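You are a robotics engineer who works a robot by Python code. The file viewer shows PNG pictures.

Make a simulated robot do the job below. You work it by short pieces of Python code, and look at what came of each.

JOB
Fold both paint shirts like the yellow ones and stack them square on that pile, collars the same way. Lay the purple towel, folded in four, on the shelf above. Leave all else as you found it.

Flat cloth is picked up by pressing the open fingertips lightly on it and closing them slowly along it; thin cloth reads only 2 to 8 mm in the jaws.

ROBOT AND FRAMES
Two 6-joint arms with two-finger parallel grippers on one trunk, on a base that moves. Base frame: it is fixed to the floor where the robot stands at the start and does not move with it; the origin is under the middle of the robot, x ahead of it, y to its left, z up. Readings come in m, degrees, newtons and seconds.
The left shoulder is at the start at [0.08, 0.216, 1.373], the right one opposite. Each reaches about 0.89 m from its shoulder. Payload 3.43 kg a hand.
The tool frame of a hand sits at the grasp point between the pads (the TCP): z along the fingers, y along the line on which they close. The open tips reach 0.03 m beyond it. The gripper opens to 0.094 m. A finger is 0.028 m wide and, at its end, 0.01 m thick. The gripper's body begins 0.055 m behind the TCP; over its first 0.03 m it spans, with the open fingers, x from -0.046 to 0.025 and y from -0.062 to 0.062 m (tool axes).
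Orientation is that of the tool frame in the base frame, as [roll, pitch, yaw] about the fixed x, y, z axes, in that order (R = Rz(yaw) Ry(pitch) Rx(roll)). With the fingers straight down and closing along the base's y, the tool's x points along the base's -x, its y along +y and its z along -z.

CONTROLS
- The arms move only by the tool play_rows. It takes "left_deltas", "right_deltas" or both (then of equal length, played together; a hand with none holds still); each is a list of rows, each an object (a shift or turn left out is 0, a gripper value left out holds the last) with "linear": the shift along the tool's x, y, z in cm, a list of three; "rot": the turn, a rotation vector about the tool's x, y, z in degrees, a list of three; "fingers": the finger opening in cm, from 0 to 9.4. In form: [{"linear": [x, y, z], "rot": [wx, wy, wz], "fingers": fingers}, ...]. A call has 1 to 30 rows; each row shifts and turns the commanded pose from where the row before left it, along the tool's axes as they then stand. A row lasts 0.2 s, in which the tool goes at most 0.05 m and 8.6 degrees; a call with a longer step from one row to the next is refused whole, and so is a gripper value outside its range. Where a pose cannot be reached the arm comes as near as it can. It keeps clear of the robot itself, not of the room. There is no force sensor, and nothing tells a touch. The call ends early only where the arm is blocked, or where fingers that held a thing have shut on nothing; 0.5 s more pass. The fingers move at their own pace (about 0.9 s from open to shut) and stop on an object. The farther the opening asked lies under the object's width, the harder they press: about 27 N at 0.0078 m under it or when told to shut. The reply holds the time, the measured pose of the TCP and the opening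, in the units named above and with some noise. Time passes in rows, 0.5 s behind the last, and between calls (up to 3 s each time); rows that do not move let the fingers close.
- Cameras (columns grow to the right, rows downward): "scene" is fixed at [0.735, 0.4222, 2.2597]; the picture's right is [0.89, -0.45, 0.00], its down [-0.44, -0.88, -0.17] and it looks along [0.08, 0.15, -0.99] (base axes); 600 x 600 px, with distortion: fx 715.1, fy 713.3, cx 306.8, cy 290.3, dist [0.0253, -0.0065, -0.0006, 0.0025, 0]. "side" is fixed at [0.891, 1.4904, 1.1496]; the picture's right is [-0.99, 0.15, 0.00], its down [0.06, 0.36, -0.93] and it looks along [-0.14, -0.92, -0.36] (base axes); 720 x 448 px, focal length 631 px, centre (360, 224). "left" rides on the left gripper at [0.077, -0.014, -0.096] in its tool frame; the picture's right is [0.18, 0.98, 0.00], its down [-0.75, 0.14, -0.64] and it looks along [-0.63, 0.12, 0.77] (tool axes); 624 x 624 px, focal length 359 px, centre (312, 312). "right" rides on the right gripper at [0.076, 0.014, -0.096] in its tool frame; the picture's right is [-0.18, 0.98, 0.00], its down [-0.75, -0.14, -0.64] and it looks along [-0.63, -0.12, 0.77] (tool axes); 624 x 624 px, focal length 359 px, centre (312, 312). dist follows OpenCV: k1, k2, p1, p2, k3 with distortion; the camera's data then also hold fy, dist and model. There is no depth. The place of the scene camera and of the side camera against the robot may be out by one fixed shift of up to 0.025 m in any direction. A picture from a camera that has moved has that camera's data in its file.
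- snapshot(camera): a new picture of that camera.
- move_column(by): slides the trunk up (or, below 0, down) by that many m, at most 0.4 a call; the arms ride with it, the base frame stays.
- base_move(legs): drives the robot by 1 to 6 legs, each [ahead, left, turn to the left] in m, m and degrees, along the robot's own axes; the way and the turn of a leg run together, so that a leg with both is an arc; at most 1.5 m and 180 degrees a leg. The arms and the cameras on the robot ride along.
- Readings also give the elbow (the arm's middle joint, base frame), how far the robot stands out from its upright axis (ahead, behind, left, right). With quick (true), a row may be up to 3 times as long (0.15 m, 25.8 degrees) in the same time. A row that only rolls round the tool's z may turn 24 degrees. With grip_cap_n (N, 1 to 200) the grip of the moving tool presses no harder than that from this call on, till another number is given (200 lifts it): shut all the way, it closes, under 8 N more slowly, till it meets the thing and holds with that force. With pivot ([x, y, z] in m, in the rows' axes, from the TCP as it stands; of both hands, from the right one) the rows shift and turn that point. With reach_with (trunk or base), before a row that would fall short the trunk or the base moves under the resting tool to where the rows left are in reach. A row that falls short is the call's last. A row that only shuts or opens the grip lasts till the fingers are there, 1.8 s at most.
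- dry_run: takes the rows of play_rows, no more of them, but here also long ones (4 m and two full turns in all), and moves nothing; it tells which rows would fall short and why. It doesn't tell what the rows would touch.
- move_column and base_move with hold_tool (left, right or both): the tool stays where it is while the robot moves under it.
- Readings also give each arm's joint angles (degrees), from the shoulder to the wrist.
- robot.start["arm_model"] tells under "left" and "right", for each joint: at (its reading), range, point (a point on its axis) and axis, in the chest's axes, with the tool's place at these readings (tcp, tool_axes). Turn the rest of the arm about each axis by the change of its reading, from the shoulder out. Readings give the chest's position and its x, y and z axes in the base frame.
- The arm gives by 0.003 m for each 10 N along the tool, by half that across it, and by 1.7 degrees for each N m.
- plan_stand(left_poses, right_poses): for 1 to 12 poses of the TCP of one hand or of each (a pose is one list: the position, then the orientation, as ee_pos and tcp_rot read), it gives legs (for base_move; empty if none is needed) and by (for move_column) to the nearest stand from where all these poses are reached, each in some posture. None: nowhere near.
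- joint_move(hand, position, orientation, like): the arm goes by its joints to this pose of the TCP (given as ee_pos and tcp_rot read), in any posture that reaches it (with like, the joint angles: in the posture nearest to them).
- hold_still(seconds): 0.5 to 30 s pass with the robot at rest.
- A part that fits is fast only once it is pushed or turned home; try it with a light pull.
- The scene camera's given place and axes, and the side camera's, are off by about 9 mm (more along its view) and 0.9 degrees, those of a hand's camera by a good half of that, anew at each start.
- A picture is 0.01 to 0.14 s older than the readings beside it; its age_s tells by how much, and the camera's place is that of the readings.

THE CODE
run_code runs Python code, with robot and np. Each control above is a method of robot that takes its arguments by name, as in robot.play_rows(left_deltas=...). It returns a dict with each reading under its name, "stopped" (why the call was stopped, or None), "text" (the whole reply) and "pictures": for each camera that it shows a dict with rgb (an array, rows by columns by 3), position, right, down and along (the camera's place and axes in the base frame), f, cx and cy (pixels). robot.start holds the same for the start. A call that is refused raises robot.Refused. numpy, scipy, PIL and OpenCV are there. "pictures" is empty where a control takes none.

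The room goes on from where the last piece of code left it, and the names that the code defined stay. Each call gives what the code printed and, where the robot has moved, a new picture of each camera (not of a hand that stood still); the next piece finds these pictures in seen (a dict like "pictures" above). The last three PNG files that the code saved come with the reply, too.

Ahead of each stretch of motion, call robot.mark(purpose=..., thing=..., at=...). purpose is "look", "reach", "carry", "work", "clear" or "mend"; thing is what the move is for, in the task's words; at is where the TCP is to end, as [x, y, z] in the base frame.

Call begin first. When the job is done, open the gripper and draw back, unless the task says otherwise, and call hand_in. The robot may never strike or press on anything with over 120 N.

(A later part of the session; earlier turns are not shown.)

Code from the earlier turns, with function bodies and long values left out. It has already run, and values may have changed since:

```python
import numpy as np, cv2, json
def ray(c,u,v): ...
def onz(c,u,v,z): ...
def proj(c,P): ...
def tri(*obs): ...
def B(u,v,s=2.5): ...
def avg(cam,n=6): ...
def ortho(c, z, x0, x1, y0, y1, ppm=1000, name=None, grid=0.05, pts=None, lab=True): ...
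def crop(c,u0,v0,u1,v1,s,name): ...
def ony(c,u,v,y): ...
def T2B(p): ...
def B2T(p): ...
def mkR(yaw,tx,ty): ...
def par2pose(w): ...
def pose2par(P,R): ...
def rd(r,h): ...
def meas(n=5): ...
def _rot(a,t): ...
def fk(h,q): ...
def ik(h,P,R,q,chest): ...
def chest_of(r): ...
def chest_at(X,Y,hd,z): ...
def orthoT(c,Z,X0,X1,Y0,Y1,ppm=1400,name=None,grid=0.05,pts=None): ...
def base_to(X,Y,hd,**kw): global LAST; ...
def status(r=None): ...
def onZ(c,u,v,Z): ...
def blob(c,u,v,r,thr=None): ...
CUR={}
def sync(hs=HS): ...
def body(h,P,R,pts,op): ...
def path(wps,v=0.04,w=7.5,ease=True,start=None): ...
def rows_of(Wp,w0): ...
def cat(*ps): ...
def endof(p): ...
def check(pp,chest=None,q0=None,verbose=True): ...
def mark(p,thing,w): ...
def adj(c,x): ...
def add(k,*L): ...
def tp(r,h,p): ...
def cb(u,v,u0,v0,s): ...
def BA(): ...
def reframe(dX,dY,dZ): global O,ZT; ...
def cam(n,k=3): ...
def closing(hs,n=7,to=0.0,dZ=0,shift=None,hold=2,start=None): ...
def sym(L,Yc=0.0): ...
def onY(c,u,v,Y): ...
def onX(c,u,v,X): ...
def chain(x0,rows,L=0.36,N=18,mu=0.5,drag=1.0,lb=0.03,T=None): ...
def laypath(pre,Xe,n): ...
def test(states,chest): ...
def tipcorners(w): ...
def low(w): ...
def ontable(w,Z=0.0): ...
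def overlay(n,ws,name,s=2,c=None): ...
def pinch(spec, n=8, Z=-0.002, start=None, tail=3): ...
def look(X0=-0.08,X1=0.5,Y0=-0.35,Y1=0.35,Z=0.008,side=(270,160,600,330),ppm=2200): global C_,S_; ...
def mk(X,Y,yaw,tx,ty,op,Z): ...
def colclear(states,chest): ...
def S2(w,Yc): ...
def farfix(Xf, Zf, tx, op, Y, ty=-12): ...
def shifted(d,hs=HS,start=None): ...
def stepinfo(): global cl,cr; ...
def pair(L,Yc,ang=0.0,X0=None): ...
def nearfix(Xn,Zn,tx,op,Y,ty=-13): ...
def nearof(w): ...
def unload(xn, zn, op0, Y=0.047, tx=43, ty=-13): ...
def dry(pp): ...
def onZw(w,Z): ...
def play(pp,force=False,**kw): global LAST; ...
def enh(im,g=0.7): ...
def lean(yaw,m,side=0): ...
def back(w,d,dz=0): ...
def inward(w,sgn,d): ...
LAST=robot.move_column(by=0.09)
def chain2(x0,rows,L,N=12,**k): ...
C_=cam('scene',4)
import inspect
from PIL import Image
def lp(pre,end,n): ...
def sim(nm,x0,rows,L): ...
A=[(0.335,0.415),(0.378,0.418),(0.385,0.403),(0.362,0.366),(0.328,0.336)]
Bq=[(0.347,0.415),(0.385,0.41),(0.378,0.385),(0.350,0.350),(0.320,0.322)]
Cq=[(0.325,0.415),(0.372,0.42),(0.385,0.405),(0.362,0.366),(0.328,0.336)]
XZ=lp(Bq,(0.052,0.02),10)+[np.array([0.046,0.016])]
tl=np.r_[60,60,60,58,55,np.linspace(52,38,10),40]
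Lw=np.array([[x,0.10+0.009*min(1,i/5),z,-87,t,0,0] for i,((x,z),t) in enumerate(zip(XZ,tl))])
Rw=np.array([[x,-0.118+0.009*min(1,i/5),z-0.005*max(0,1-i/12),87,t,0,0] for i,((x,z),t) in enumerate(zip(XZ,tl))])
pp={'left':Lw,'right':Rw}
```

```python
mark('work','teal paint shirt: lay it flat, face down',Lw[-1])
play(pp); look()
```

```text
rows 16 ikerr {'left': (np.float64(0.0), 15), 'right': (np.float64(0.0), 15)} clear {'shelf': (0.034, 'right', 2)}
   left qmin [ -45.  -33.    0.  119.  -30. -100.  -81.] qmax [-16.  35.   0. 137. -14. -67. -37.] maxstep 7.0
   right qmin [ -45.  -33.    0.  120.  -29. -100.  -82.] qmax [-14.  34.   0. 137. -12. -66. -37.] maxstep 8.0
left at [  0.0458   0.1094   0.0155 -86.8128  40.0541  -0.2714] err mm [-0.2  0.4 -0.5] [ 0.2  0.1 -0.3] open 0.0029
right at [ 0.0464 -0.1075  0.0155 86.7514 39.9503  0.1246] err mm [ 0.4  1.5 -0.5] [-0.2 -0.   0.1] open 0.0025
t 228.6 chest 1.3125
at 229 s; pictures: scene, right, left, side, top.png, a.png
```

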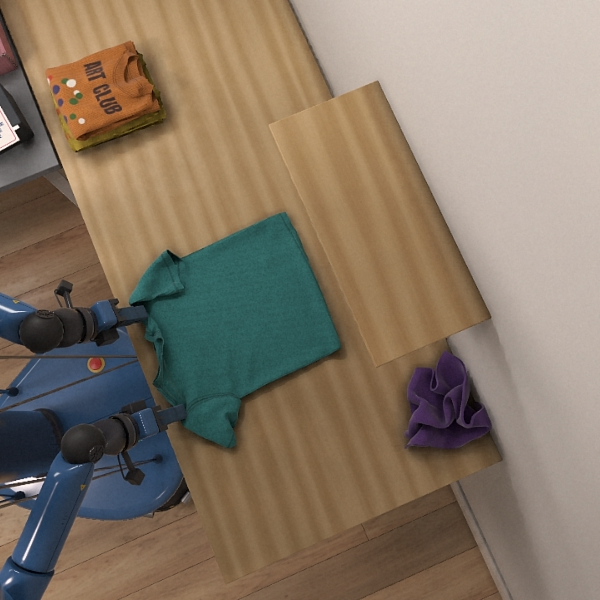

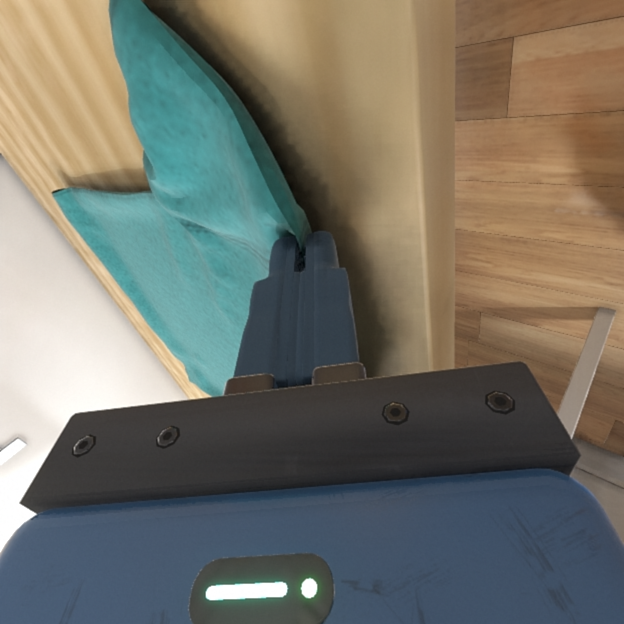

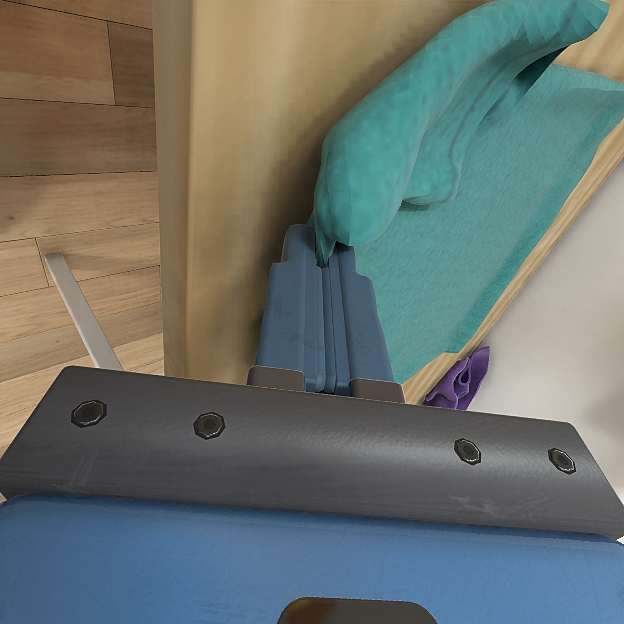

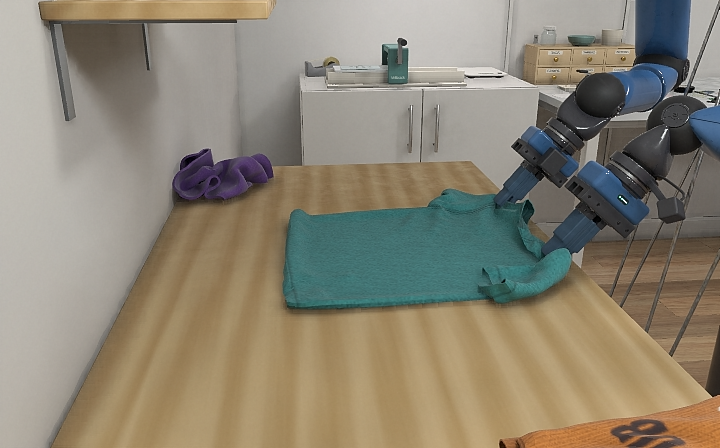

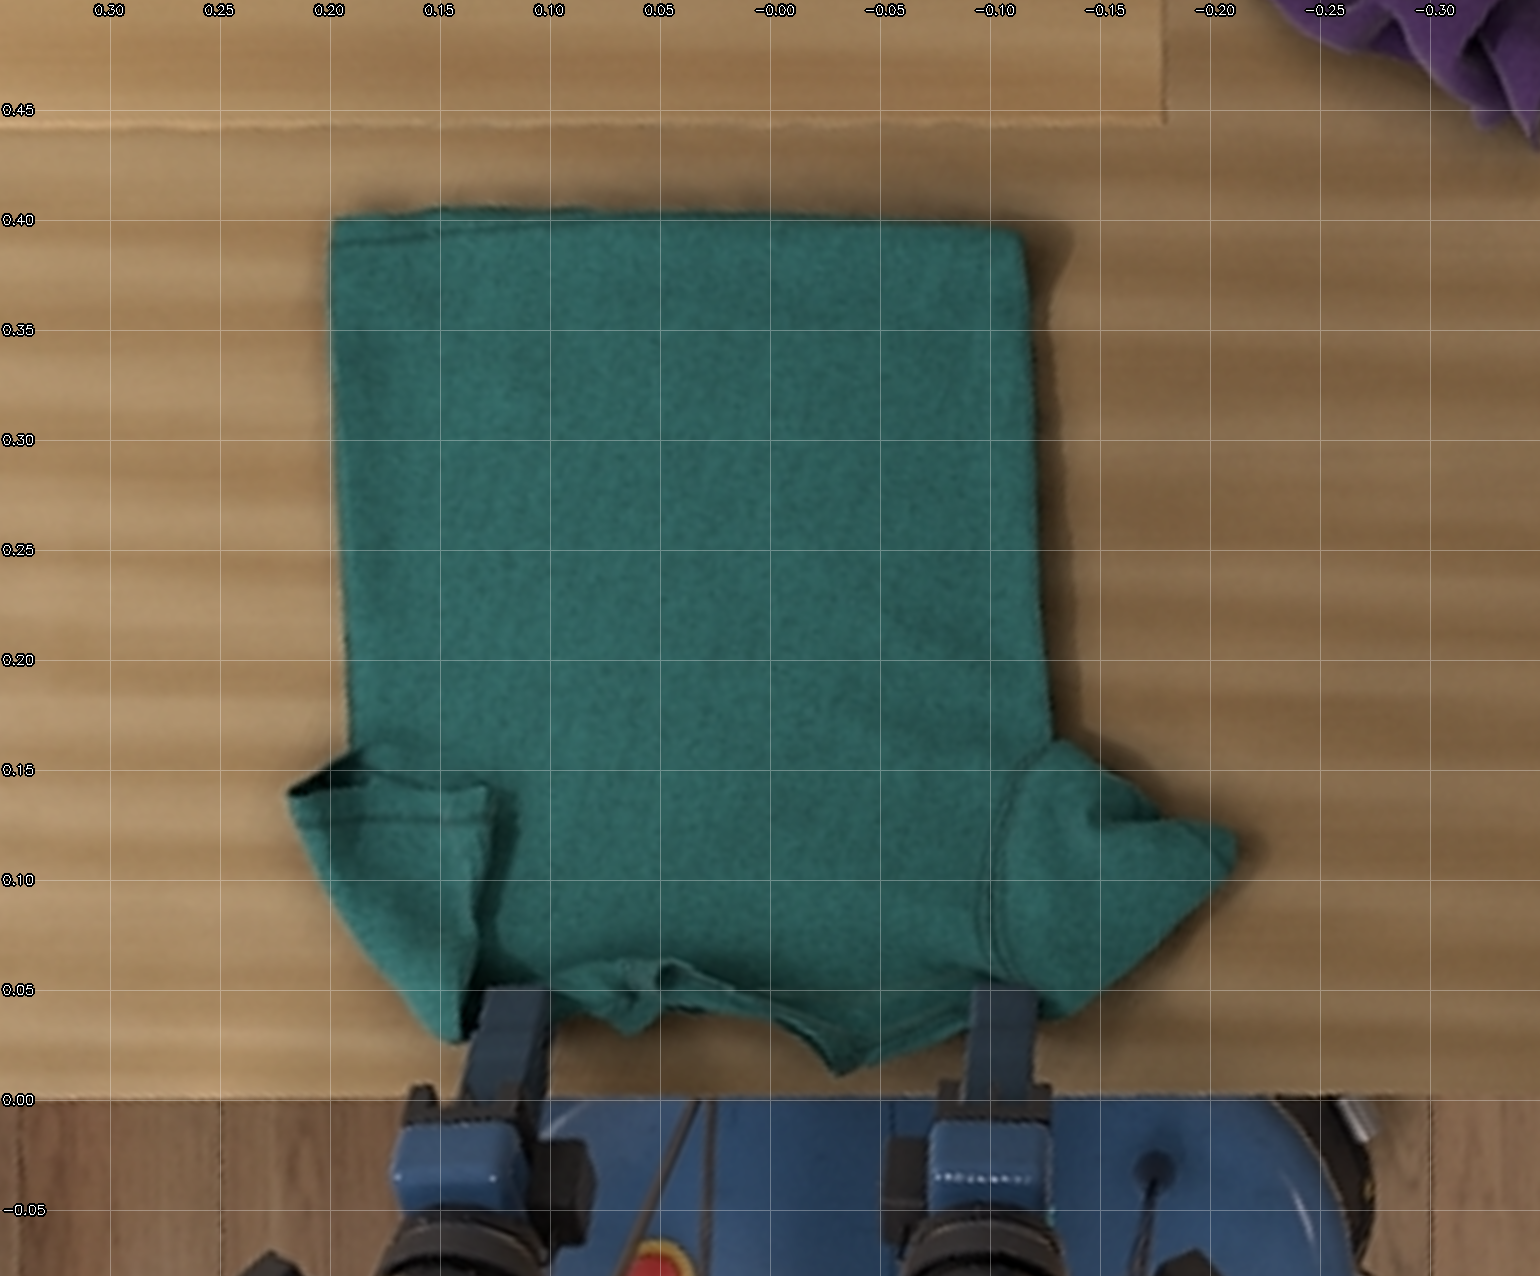

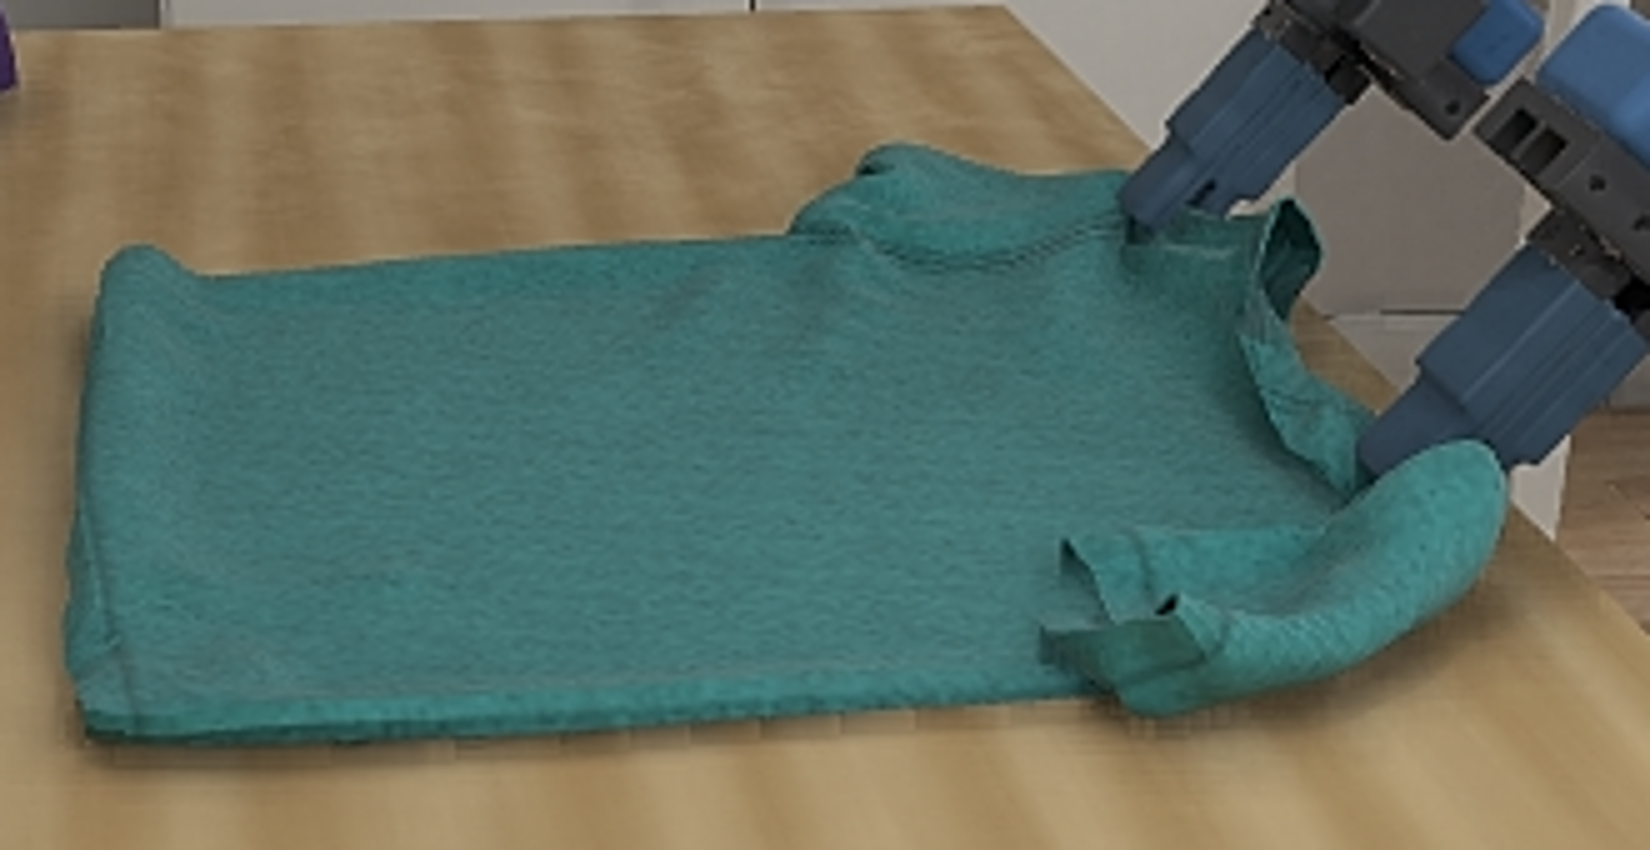

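```python
def rel(Y,yaw):
    a=ontable(np.array([0.034,Y,0.01,yaw,62,0,0.0]),0.002)
    b=a.copy(); b[6]=0.028; b[0]+=0.014*np.cos(np.radians(62))-0.003; b=ontable(b,0.002)
    c=b.copy(); c[0]-=0.036; c[6]=0.035; c=ontable(c,0.003)
    d=np.array([-0.012,Y,0.06,yaw*0.85,48,0,0.04])
    return [a,b,c,d]
La,Ra=rel(0.110,-87),rel(-0.110,87)
p1=path({'left':La[:1],'right':Ra[:1]},v=0.02,w=6)
p2=path({'left':[La[1]],'right':[Ra[1]]},v=0.004,start=endof(p1))
p3=path({'left':La[2:],'right':Ra[2:]},v=[0.012,0.03],start=endof(p2))
pp=cat(p1,p2,p3); check(pp); print(La)
```

```text
rows 18 ikerr {'left': (np.float64(0.0001), 1), 'right': (np.float64(0.0001), 1)} clear {}
   left qmin [-88. -41.   0. 116. -64. -84. -32.] qmax [-48. -34.   0. 135. -34. -63.  11.] maxstep 11.0
   right qmin [-87. -41.   0. 116. -64. -83. -33.] qmax [-47. -34.   0. 135. -34. -62.  10.] maxstep 11.0
[array([  0.034 ,   0.11  ,   0.0105, -87.    ,  62.    ,   0.    ,   0.    ]), array([  0.0376,   0.11  ,   0.0229, -87.    ,  62.    ,   0.    ,   0.028 ]), array([  0.0016,   0.11  ,   0.027 , -87.    ,  62.    ,   0.    ,   0.035 ]), array([ -0.012,   0.11 ,   0.06 , -73.95 ,  48.   ,   0.   ,   0.04 ])]
at 229 s; pictures: none, as the robot has not moved
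```

```python
mark('clear','teal paint shirt: let the shoulders go',La[-1])
play(pp); look()
```

```text
rows 18 ikerr {'left': (np.float64(0.0001), 1), 'right': (np.float64(0.0001), 1)} clear {}
   left qmin [-88. -41.   0. 116. -64. -84. -32.] qmax [-48. -34.   0. 135. -34. -63.  11.] maxstep 11.0
   right qmin [-87. -41.   0. 116. -64. -83. -33.] qmax [-47. -34.   0. 135. -34. -62.  10.] maxstep 11.0
Traceback (most recent call last):
  File "code75", line 2, in <module>
    play(pp); look()
    ~~~~^^^^
  File "code52", line 10, in play
    if 'every row is in reach' not in d['text']: raise RuntimeError('dry run: '+d['text'])
                                                 ^^^^^^^^^^^^^^^^^^^^^^^^^^^^^^^^^^^^^^^^^
RuntimeError: dry run: left hand would fall short: row 4, 12, 13, 14, 15 (row 4: the arm would meet the robot's body; short by 0.004 m and 4.0 degrees; no clear posture reaches the last pose from here; it does with the base -0.071 m ahead and 0.071 to the left; it does with the tool turned by [-2.0, 15.0, -3.0] degrees about the base axes; with reach_with the robot looks for a place from which the rows are in reach)
right hand would fall short: row 4, 12, 13, 14, 15 (row 4: the arm would meet the robot's body; short by 0.004 m and 3.0 degrees; no clear posture reaches the last pose from here; it does with the base 0.0 m ahead and 0.1 to the left; it does with the tool turned by [4.0, 14.0, 3.0] degrees about the base axes; with reach_with the robot looks for a place from which the rows are in reach)
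at 229 s; pictures: scene, side
```

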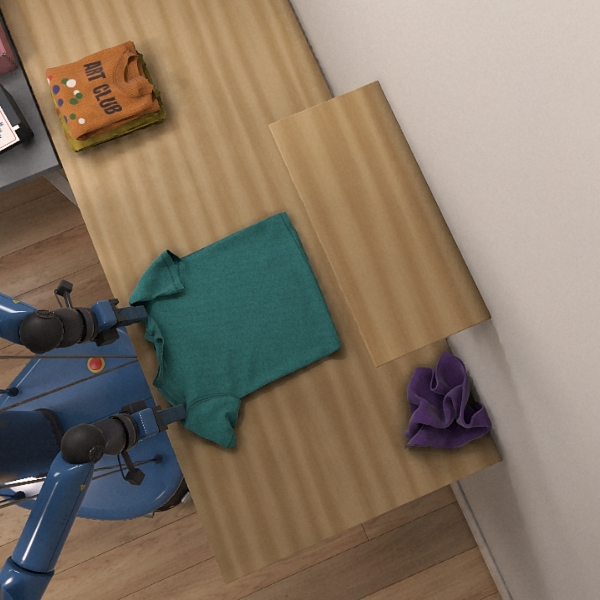

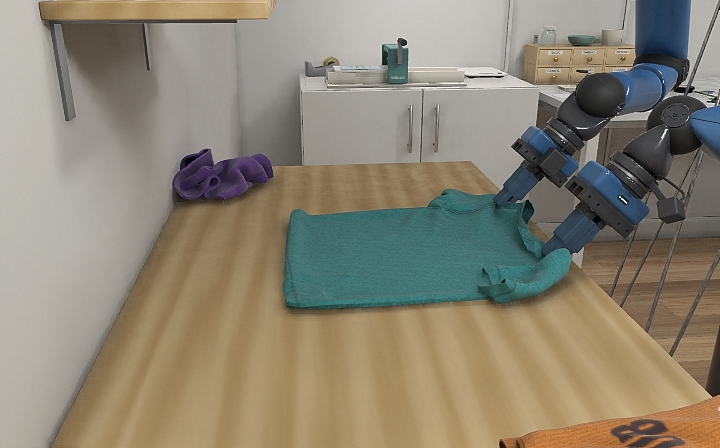

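```python
def rel(Y,yaw,tx,ty,x0=0.036,bk=0.03):
    a=ontable(np.array([x0,Y,0.01,yaw,tx,ty,0.0]),0.002)
    b=a.copy(); b[6]=0.028; b[0]+=0.014*np.cos(np.radians(tx))-0.003; b=ontable(b,0.002)
    c=b.copy(); c[0]-=bk; c[6]=0.035; c[4]=tx-6; c=ontable(c,0.003)
    d=np.array([c[0]-0.005,Y,0.065,yaw*0.85,38,ty*0.5,0.04])
    return [a,b,c,d]
def mkrel(tx,ty,**k):
    La,Ra=rel(0.110,-87,tx,-ty,**k),rel(-0.110,87,tx,ty,**k)
    p1=path({'left':La[:1],'right':Ra[:1]},v=0.02,w=6)
    p2=path({'left':[La[1]],'right':[Ra[1]]},v=0.004,start=endof(p1))
    p3=path({'left':La[2:],'right':Ra[2:]},v=[0.012,0.03],start=endof(p2))
    return cat(p1,p2,p3),La
for tx,ty in ((56,0),(52,0),(60,12),(58,8),(62,20)):
    pp,La=mkrel(tx,ty); print(tx,ty,dry(pp)['text'][:130])
```

```text
56 0 left hand would fall short: row 11, 12 (row 11: the arm would meet the robot's body; short by 0.013 m and 2.0 degrees; another pos
52 0 left hand would fall short: row 11 (row 11: the arm would meet the robot's body; short by 0.005 m and 2.0 degrees; another posture
60 12 every row is in reach
58 8 left hand would fall short: row 13 (row 13: the arm would meet the robot's body; short by 0.007 m and 2.0 degrees; another posture
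62 20 every row is in reach
at 229 s; pictures: scene, side
```

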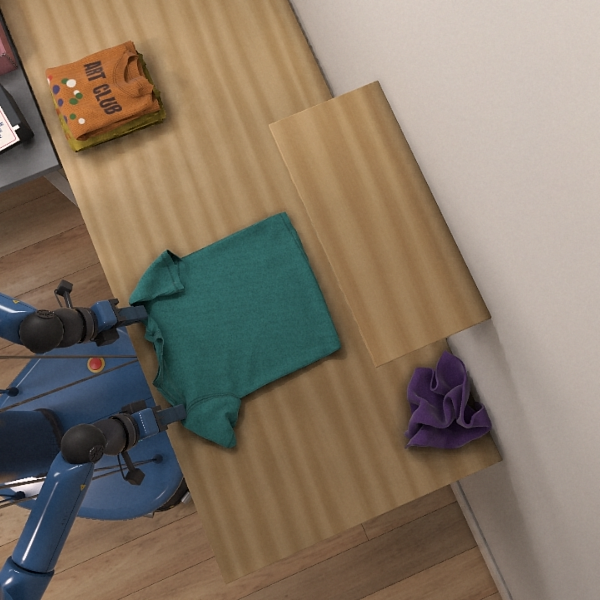

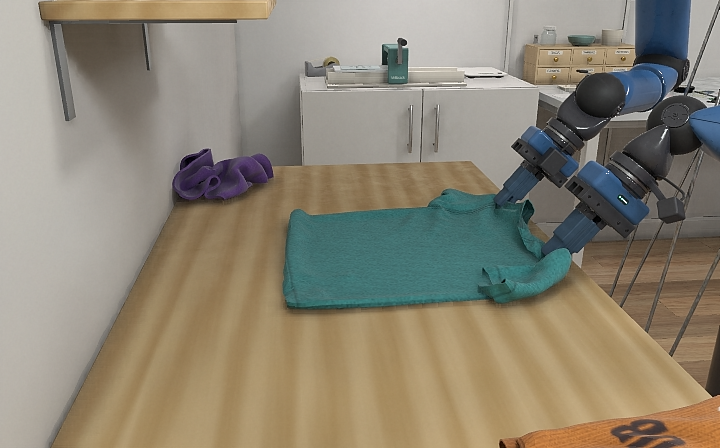

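```python
pp,La=mkrel(60,14)
mark('clear','teal paint shirt: let the shoulders go',La[-1])
play(pp); look()
```

```text
rows 18 ikerr {'left': (np.float64(0.0001), 16), 'right': (np.float64(0.0001), 16)} clear {}
   left qmin [-60. -47.   0. 118. -63. -68. -34.] qmax [-45. -35.   0. 140. -24. -37.   4.] maxstep 11.0
   right qmin [-59. -47.   0. 118. -63. -68. -35.] qmax [-45. -35.   0. 140. -24. -36.   3.] maxstep 11.0
left at [  0.0041   0.1107   0.0651 -74.0137  37.7882  -6.9008] err mm [-0.9  0.7  0.1] [-0.1 -0.2  0.1] open 0.0382
right at [ 0.0053 -0.1082  0.0647 73.9813 37.8096  6.9849] err mm [ 0.3  1.8 -0.3] [ 0.  -0.2 -0. ] open 0.0382
t 232.9 chest 1.3125
at 233 s; pictures: scene, right, left, side, top.png, a.png
```

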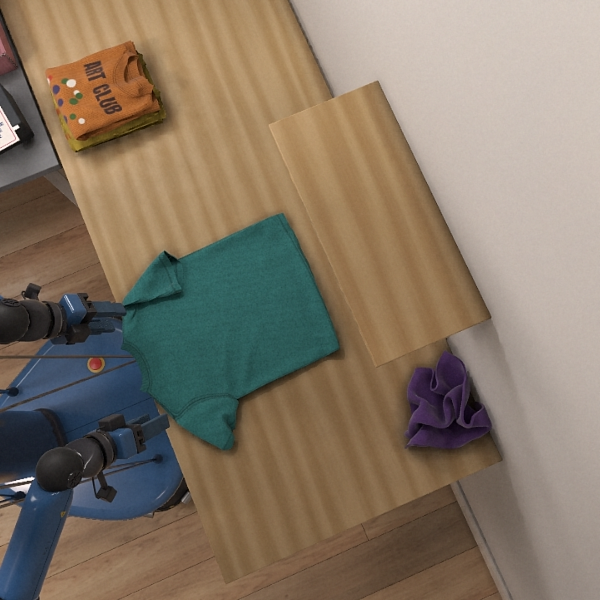

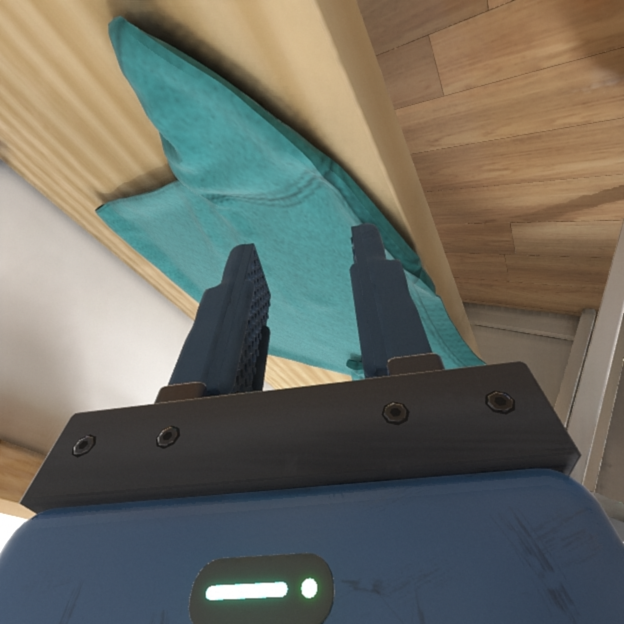

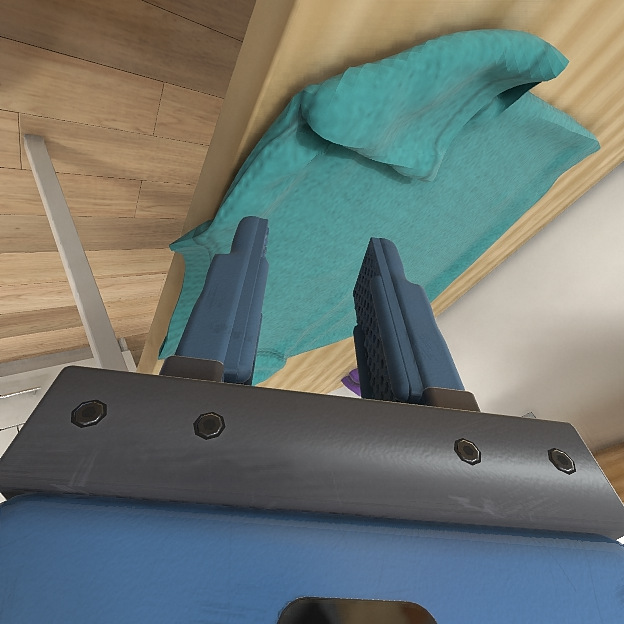

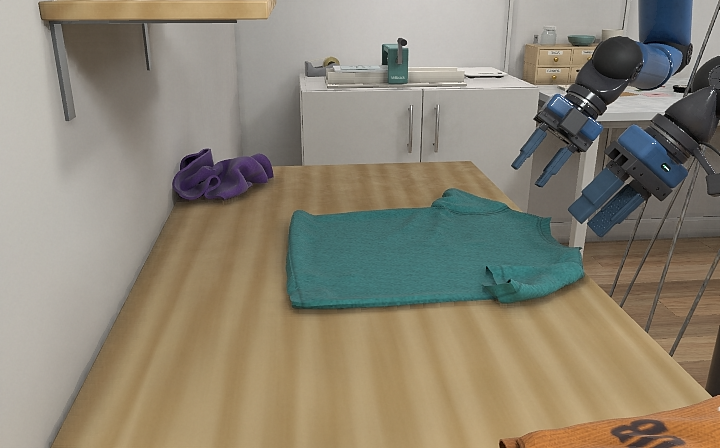

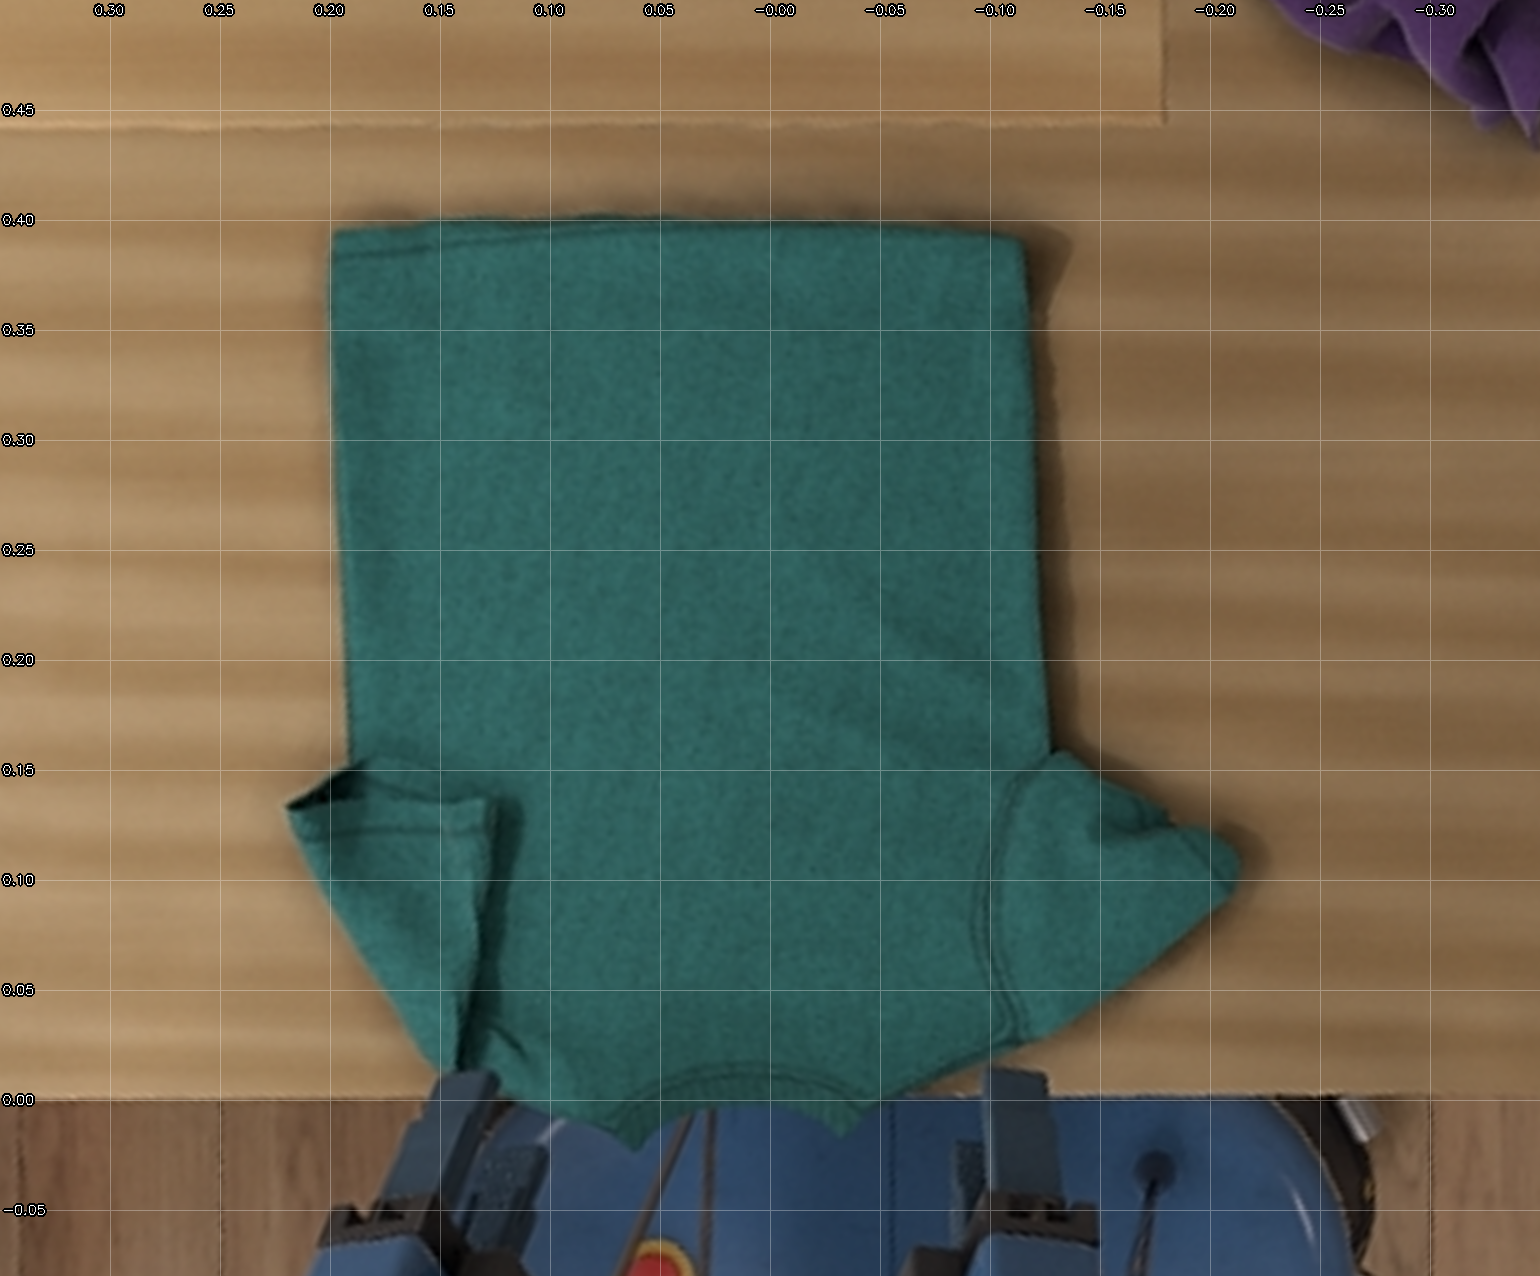

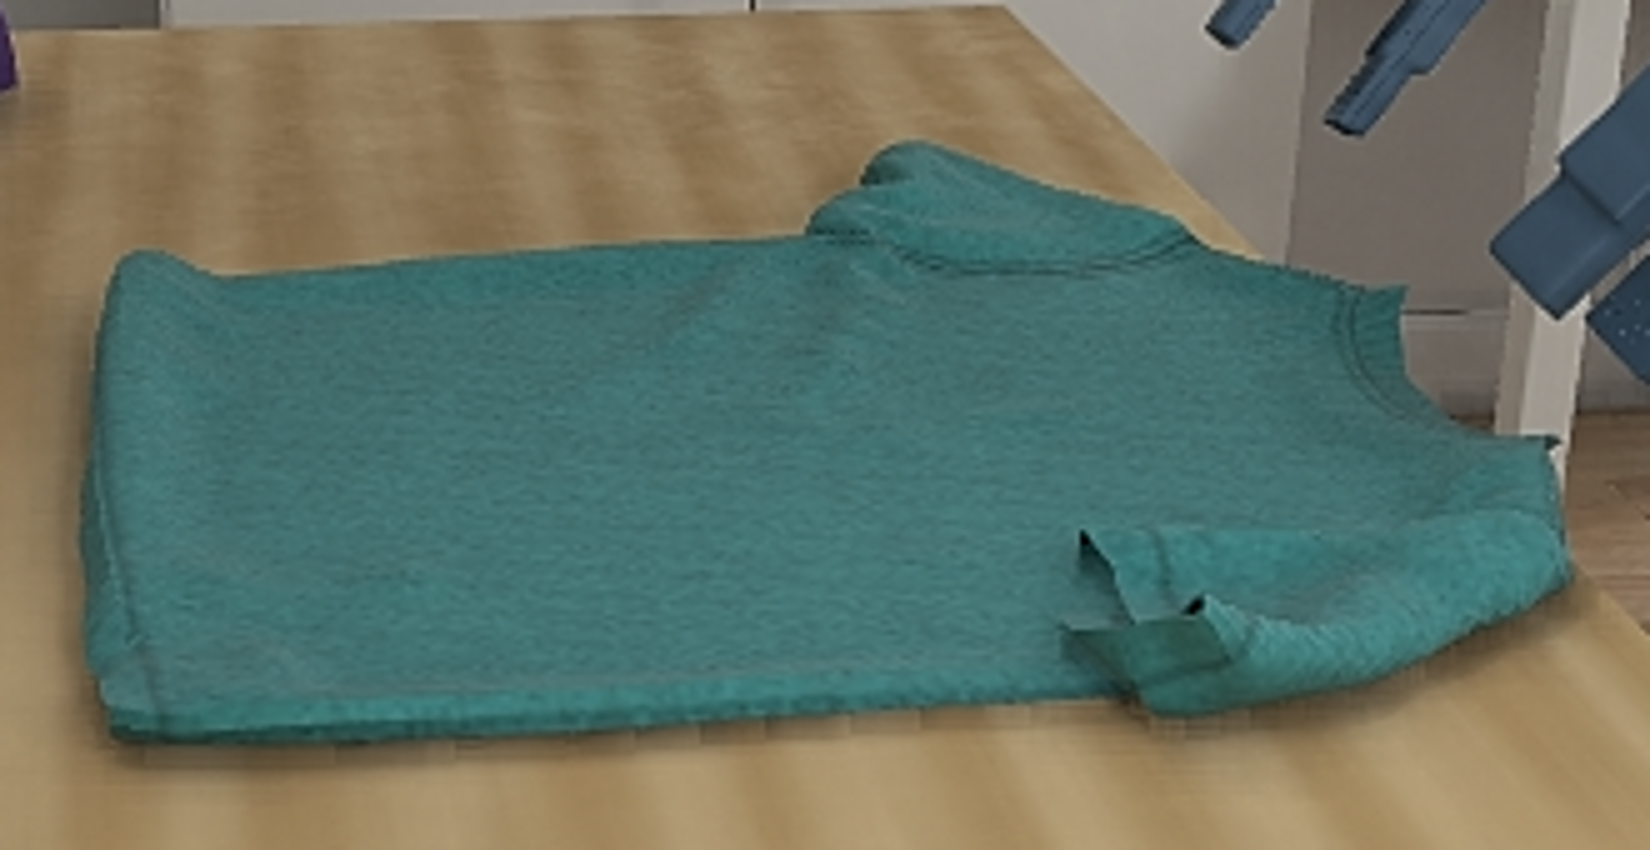

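```python
gl=ontable(np.array([0.371,-0.111,0,0,37,5,0.042]),-0.0015)
gr=ontable(np.array([0.106,-0.202,0,0,25,5,0.046]),-0.0015)
def upw(w,dz,**k):
    x=np.array(w,float).copy(); x[2]+=dz; return x
p1=path({'left':[[0.19,0.05,0.10,-35,37,0,0.042],upw(gl,0.04),gl],'right':[[0.05,-0.165,0.085,35,30,6,0.046],upw(gr,0.04),gr]},v=[0.045,0.045,0.015])
p2=pinch({'left':(0,0.016),'right':(0,0.018)},n=7,Z=-0.0015,start=endof(p1))
e=endof(p2); print(e)
def foldR(e):
    L=[[0.371,-0.080,0.034,0,37,-4,0],[0.370,-0.052,0.058,0,37,-14,0],[0.369,-0.033,0.042,0,37,-24,0],[0.367,-0.016,0.022,0,37,-30,0]]
    R=[[0.105,-0.157,0.055,0,25,0,0],[0.100,-0.078,0.102,0,25,-6,0],[0.094,0.0,0.072,0,25,-12,0],[0.091,0.043,0.026,0,25,-15,0]]
    return path({'left':L,'right':R},v=0.028,start=e)
p3=foldR(e)
check(cat(p1,p2)); _,_,q=check(cat(p1,p2),verbose=False); check(p3,q0=q)
overlay(C_,[gl,gr],'ov.png')
```

```text
{'left': array([ 0.371 , -0.095 ,  0.0075,  0.    , 37.    ,  5.    ,  0.    ]), 'right': array([ 0.106 , -0.184 ,  0.0052,  0.    , 25.    ,  5.    ,  0.    ])}
rows 28 ikerr {'left': (np.float64(0.0002), 18), 'right': (np.float64(0.0002), 14)} clear {'table': (0.043, 'left', 23)}
   left qmin [-44. -39.   0.  47. -30. -86. -26.] qmax [-32.  37.   0. 140. -18. -60.  48.] maxstep 12.0
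   right qmin [-43. -41.   0. 124. -21. -88. -29.] qmax [  2. -20.   0. 144.   6. -68.   3.] maxstep 7.0
rows 12 ikerr {'left': (np.float64(0.0), 11), 'right': (np.float64(0.0), 11)} clear {'table': (0.044, 'left', 11), 'arms': (-0.028, 11)}
   left qmin [-36.  17.   0.  56. -26. -63.   8.] qmax [-15.  33.   0.  80.  22. -51.  43.] maxstep 8.0
   right qmin [ -57.  -21.    0.  103.  -30. -108.    6.] qmax [ -6.   4.   0. 134.   1. -80.  49.] maxstep 7.0
Traceback (most recent call last):
  File "code78", line 14, in <module>
    overlay(C_,[gl,gr],'ov.png')
    ~~~~~~~^^^^^^^^^^^^^^^^^^^^^
  File "code23", line 9, in overlay
    c=c or cam(n,2); im=cv2.resize(c['rgb'],None,fx=s,fy=s,interpolation=cv2.INTER_CUBIC)
           ~~~^^^^^
  File "code11", line 7, in cam
    def cam(n,k=3): return adj(avg(n,k),CAL[n])
                               ~~~^^^^^
  File "code3", line 5, in avg
    r=robot.snapshot(camera=cam); c=r['pictures'][cam]
Refused: Expecting value: line 1 column 200001 (char 200000)
at 233 s; pictures: none, as the robot has not moved
```

```python
overlay('scene',[gl,gr],'ov.png',c=C_)
```

```text
at 233 s; pictures: ov.png
```

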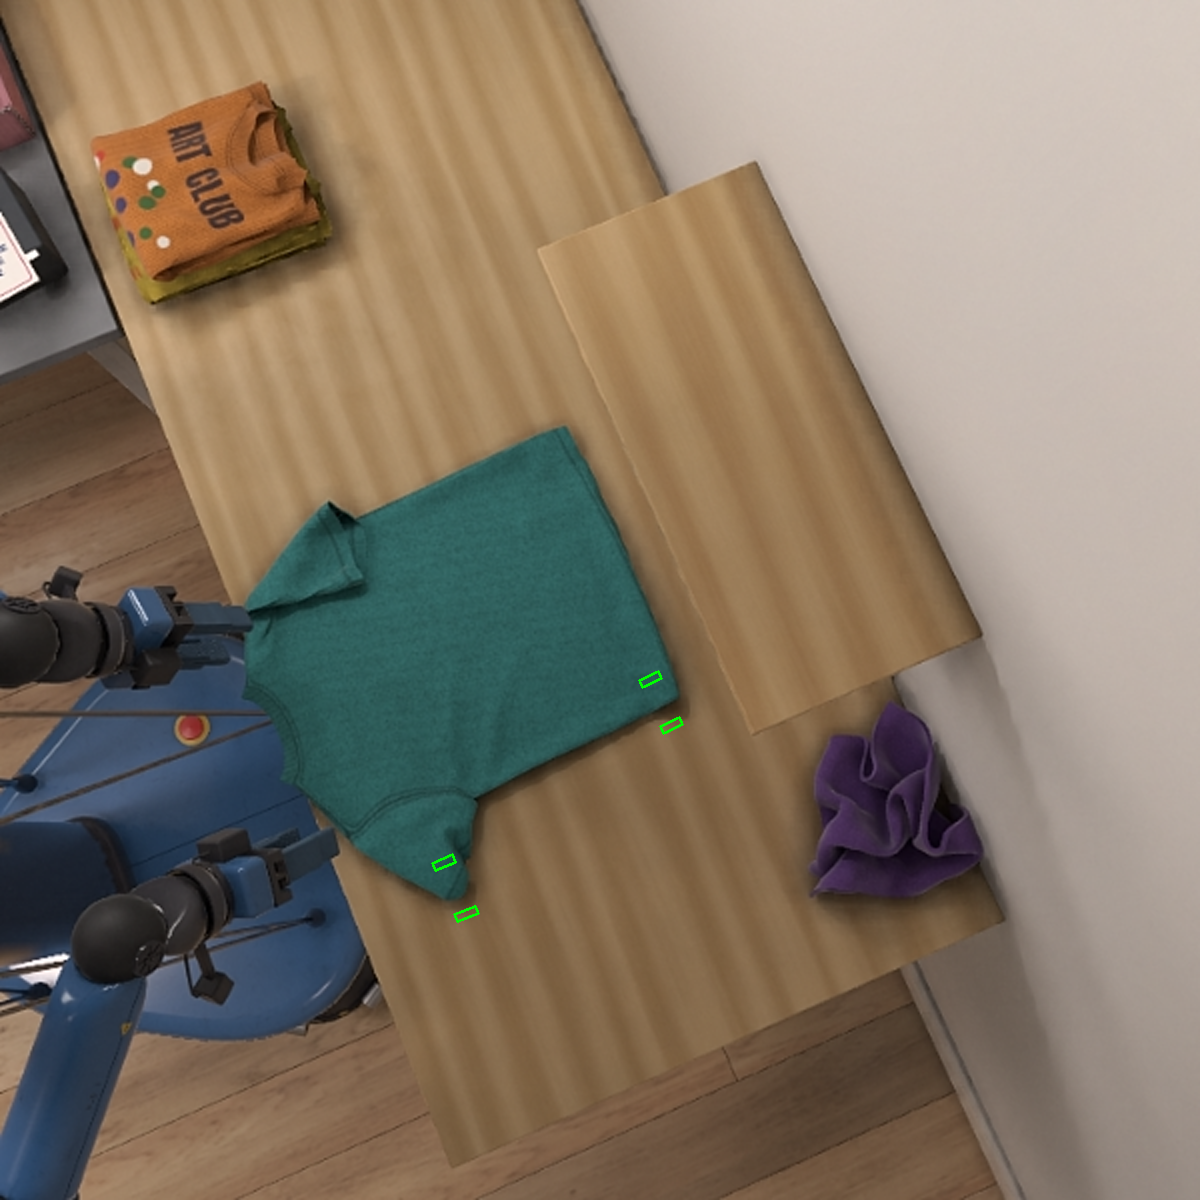

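```python
ch=chest_of(LAST)
for ntx in (25,35,42):
  for nty in (-15,-5,5):
    out=[]
    for ftx,fty in ((37,-30),(30,-30),(37,-40)):
        s=[{'left':[0.367,-0.016,0.022,0,ftx,fty,0],'right':[0.091,0.043,0.026,0,ntx,nty,0]},{'left':[0.369,-0.033,0.042,0,ftx,fty+6,0],'right':[0.094,0.0,0.072,0,ntx,nty+3,0]},{'left':[0.367,0.0,0.04,0,ftx,fty,0.02],'right':[0.091,0.06,0.05,0,ntx,nty,0.02]}]
        e_,c_,_=test(s,ch); out.append((round(float(e_),4),c_))
    print(ntx,nty,out)
```

```text
25 -15 [(0.0001, -0.031), (0.0001, -0.031), (0.0001, -0.014)]
25 -5 [(0.0001, -0.012), (0.0001, -0.0), (0.0001, -0.003)]
25 5 [(0.0002, -0.001), (0.0002, 0.01), (0.0002, 0.013)]
35 -15 [(0.0001, -0.027), (0.0001, -0.03), (0.0001, -0.014)]
35 -5 [(0.0002, -0.001), (0.0002, 0.006), (0.0002, 0.006)]
35 5 [(0.0002, 0.008), (0.0002, 0.018), (0.0002, 0.02)]
42 -15 [(0.0001, -0.029), (0.0001, -0.035), (0.0001, -0.02)]
42 -5 [(0.0002, 0.007), (0.0002, 0.002), (0.0002, 0.014)]
42 5 [(0.0001, 0.017), (0.0001, 0.024), (0.0001, 0.027)]
at 233 s; pictures: none, as the robot has not moved
```

```python
gl=ontable(np.array([0.370,-0.111,0,0,37,5,0.042]),-0.0015)
gr=ontable(np.array([0.108,-0.202,0,0,28,5,0.046]),-0.0015)
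p1=path({'left':[[0.19,0.05,0.10,-35,37,0,0.042],upw(gl,0.04),gl],'right':[[0.05,-0.165,0.085,35,32,6,0.046],upw(gr,0.04),gr]},v=[0.045,0.045,0.015])
p2=pinch({'left':(0,0.016),'right':(0,0.018)},n=7,Z=-0.0015,start=endof(p1))
def foldR(e):
    L=[[0.370,-0.080,0.036,0,37,-6,0],[0.369,-0.052,0.060,0,37,-18,0],[0.368,-0.032,0.042,0,36,-30,0],[0.366,-0.016,0.024,0,35,-39,0]]
    R=[[0.107,-0.157,0.055,0,30,2,0],[0.102,-0.078,0.102,0,33,0,0],[0.097,0.0,0.072,0,36,-1,0],[0.094,0.043,0.028,0,37,-2,0]]
    return path({'left':L,'right':R},v=0.028,start=e)
p3=foldR(endof(p2)); _,_,q=check(cat(p1,p2),verbose=False); print(check(p3,q0=q)[:2])
mark('reach','teal paint shirt: right sleeve and right hem corner',gr)
play(cat(p1,p2)); look()
```

```text
rows 12 ikerr {'left': (np.float64(0.0), 11), 'right': (np.float64(0.0), 11)} clear {'table': (0.034, 'left', 11), 'arms': (0.024, 9)}
   left qmin [-35.  18.   0.  57. -26. -62.  -1.] qmax [-11.  32.   0.  81.  37. -51.  43.] maxstep 8.0
   right qmin [-58. -23.   0. 111. -32. -92.   5.] qmax [ -6.  -6.   0. 136.   1. -75.  55.] maxstep 7.0
(np.float64(0.0), 0.024)
rows 28 ikerr {'left': (np.float64(0.0002), 18), 'right': (np.float64(0.0001), 27)} clear {'table': (0.043, 'left', 23)}
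   left qmin [-44. -39.   0.  47. -30. -86. -26.] qmax [-32.  37.   0. 140. -18. -60.  48.] maxstep 12.0
   right qmin [-43. -41.   0. 125. -21. -83. -28.] qmax [  2. -22.   0. 144.   6. -68.   3.] maxstep 7.0
left at [ 0.3696 -0.095   0.0111 -0.0157 37.5501  4.5948] err mm [-0.4 -0.   3.7] [-0.   0.6 -0.4] open 0.0025
right at [ 0.1085 -0.1836  0.0087  0.2427 28.4191  5.1619] err mm [0.5 0.4 3. ] [0.2 0.4 0.2] open 0.0036
t 239.3 chest 1.3126
at 239 s; pictures: scene, right, left, side, top.png, a.png
```

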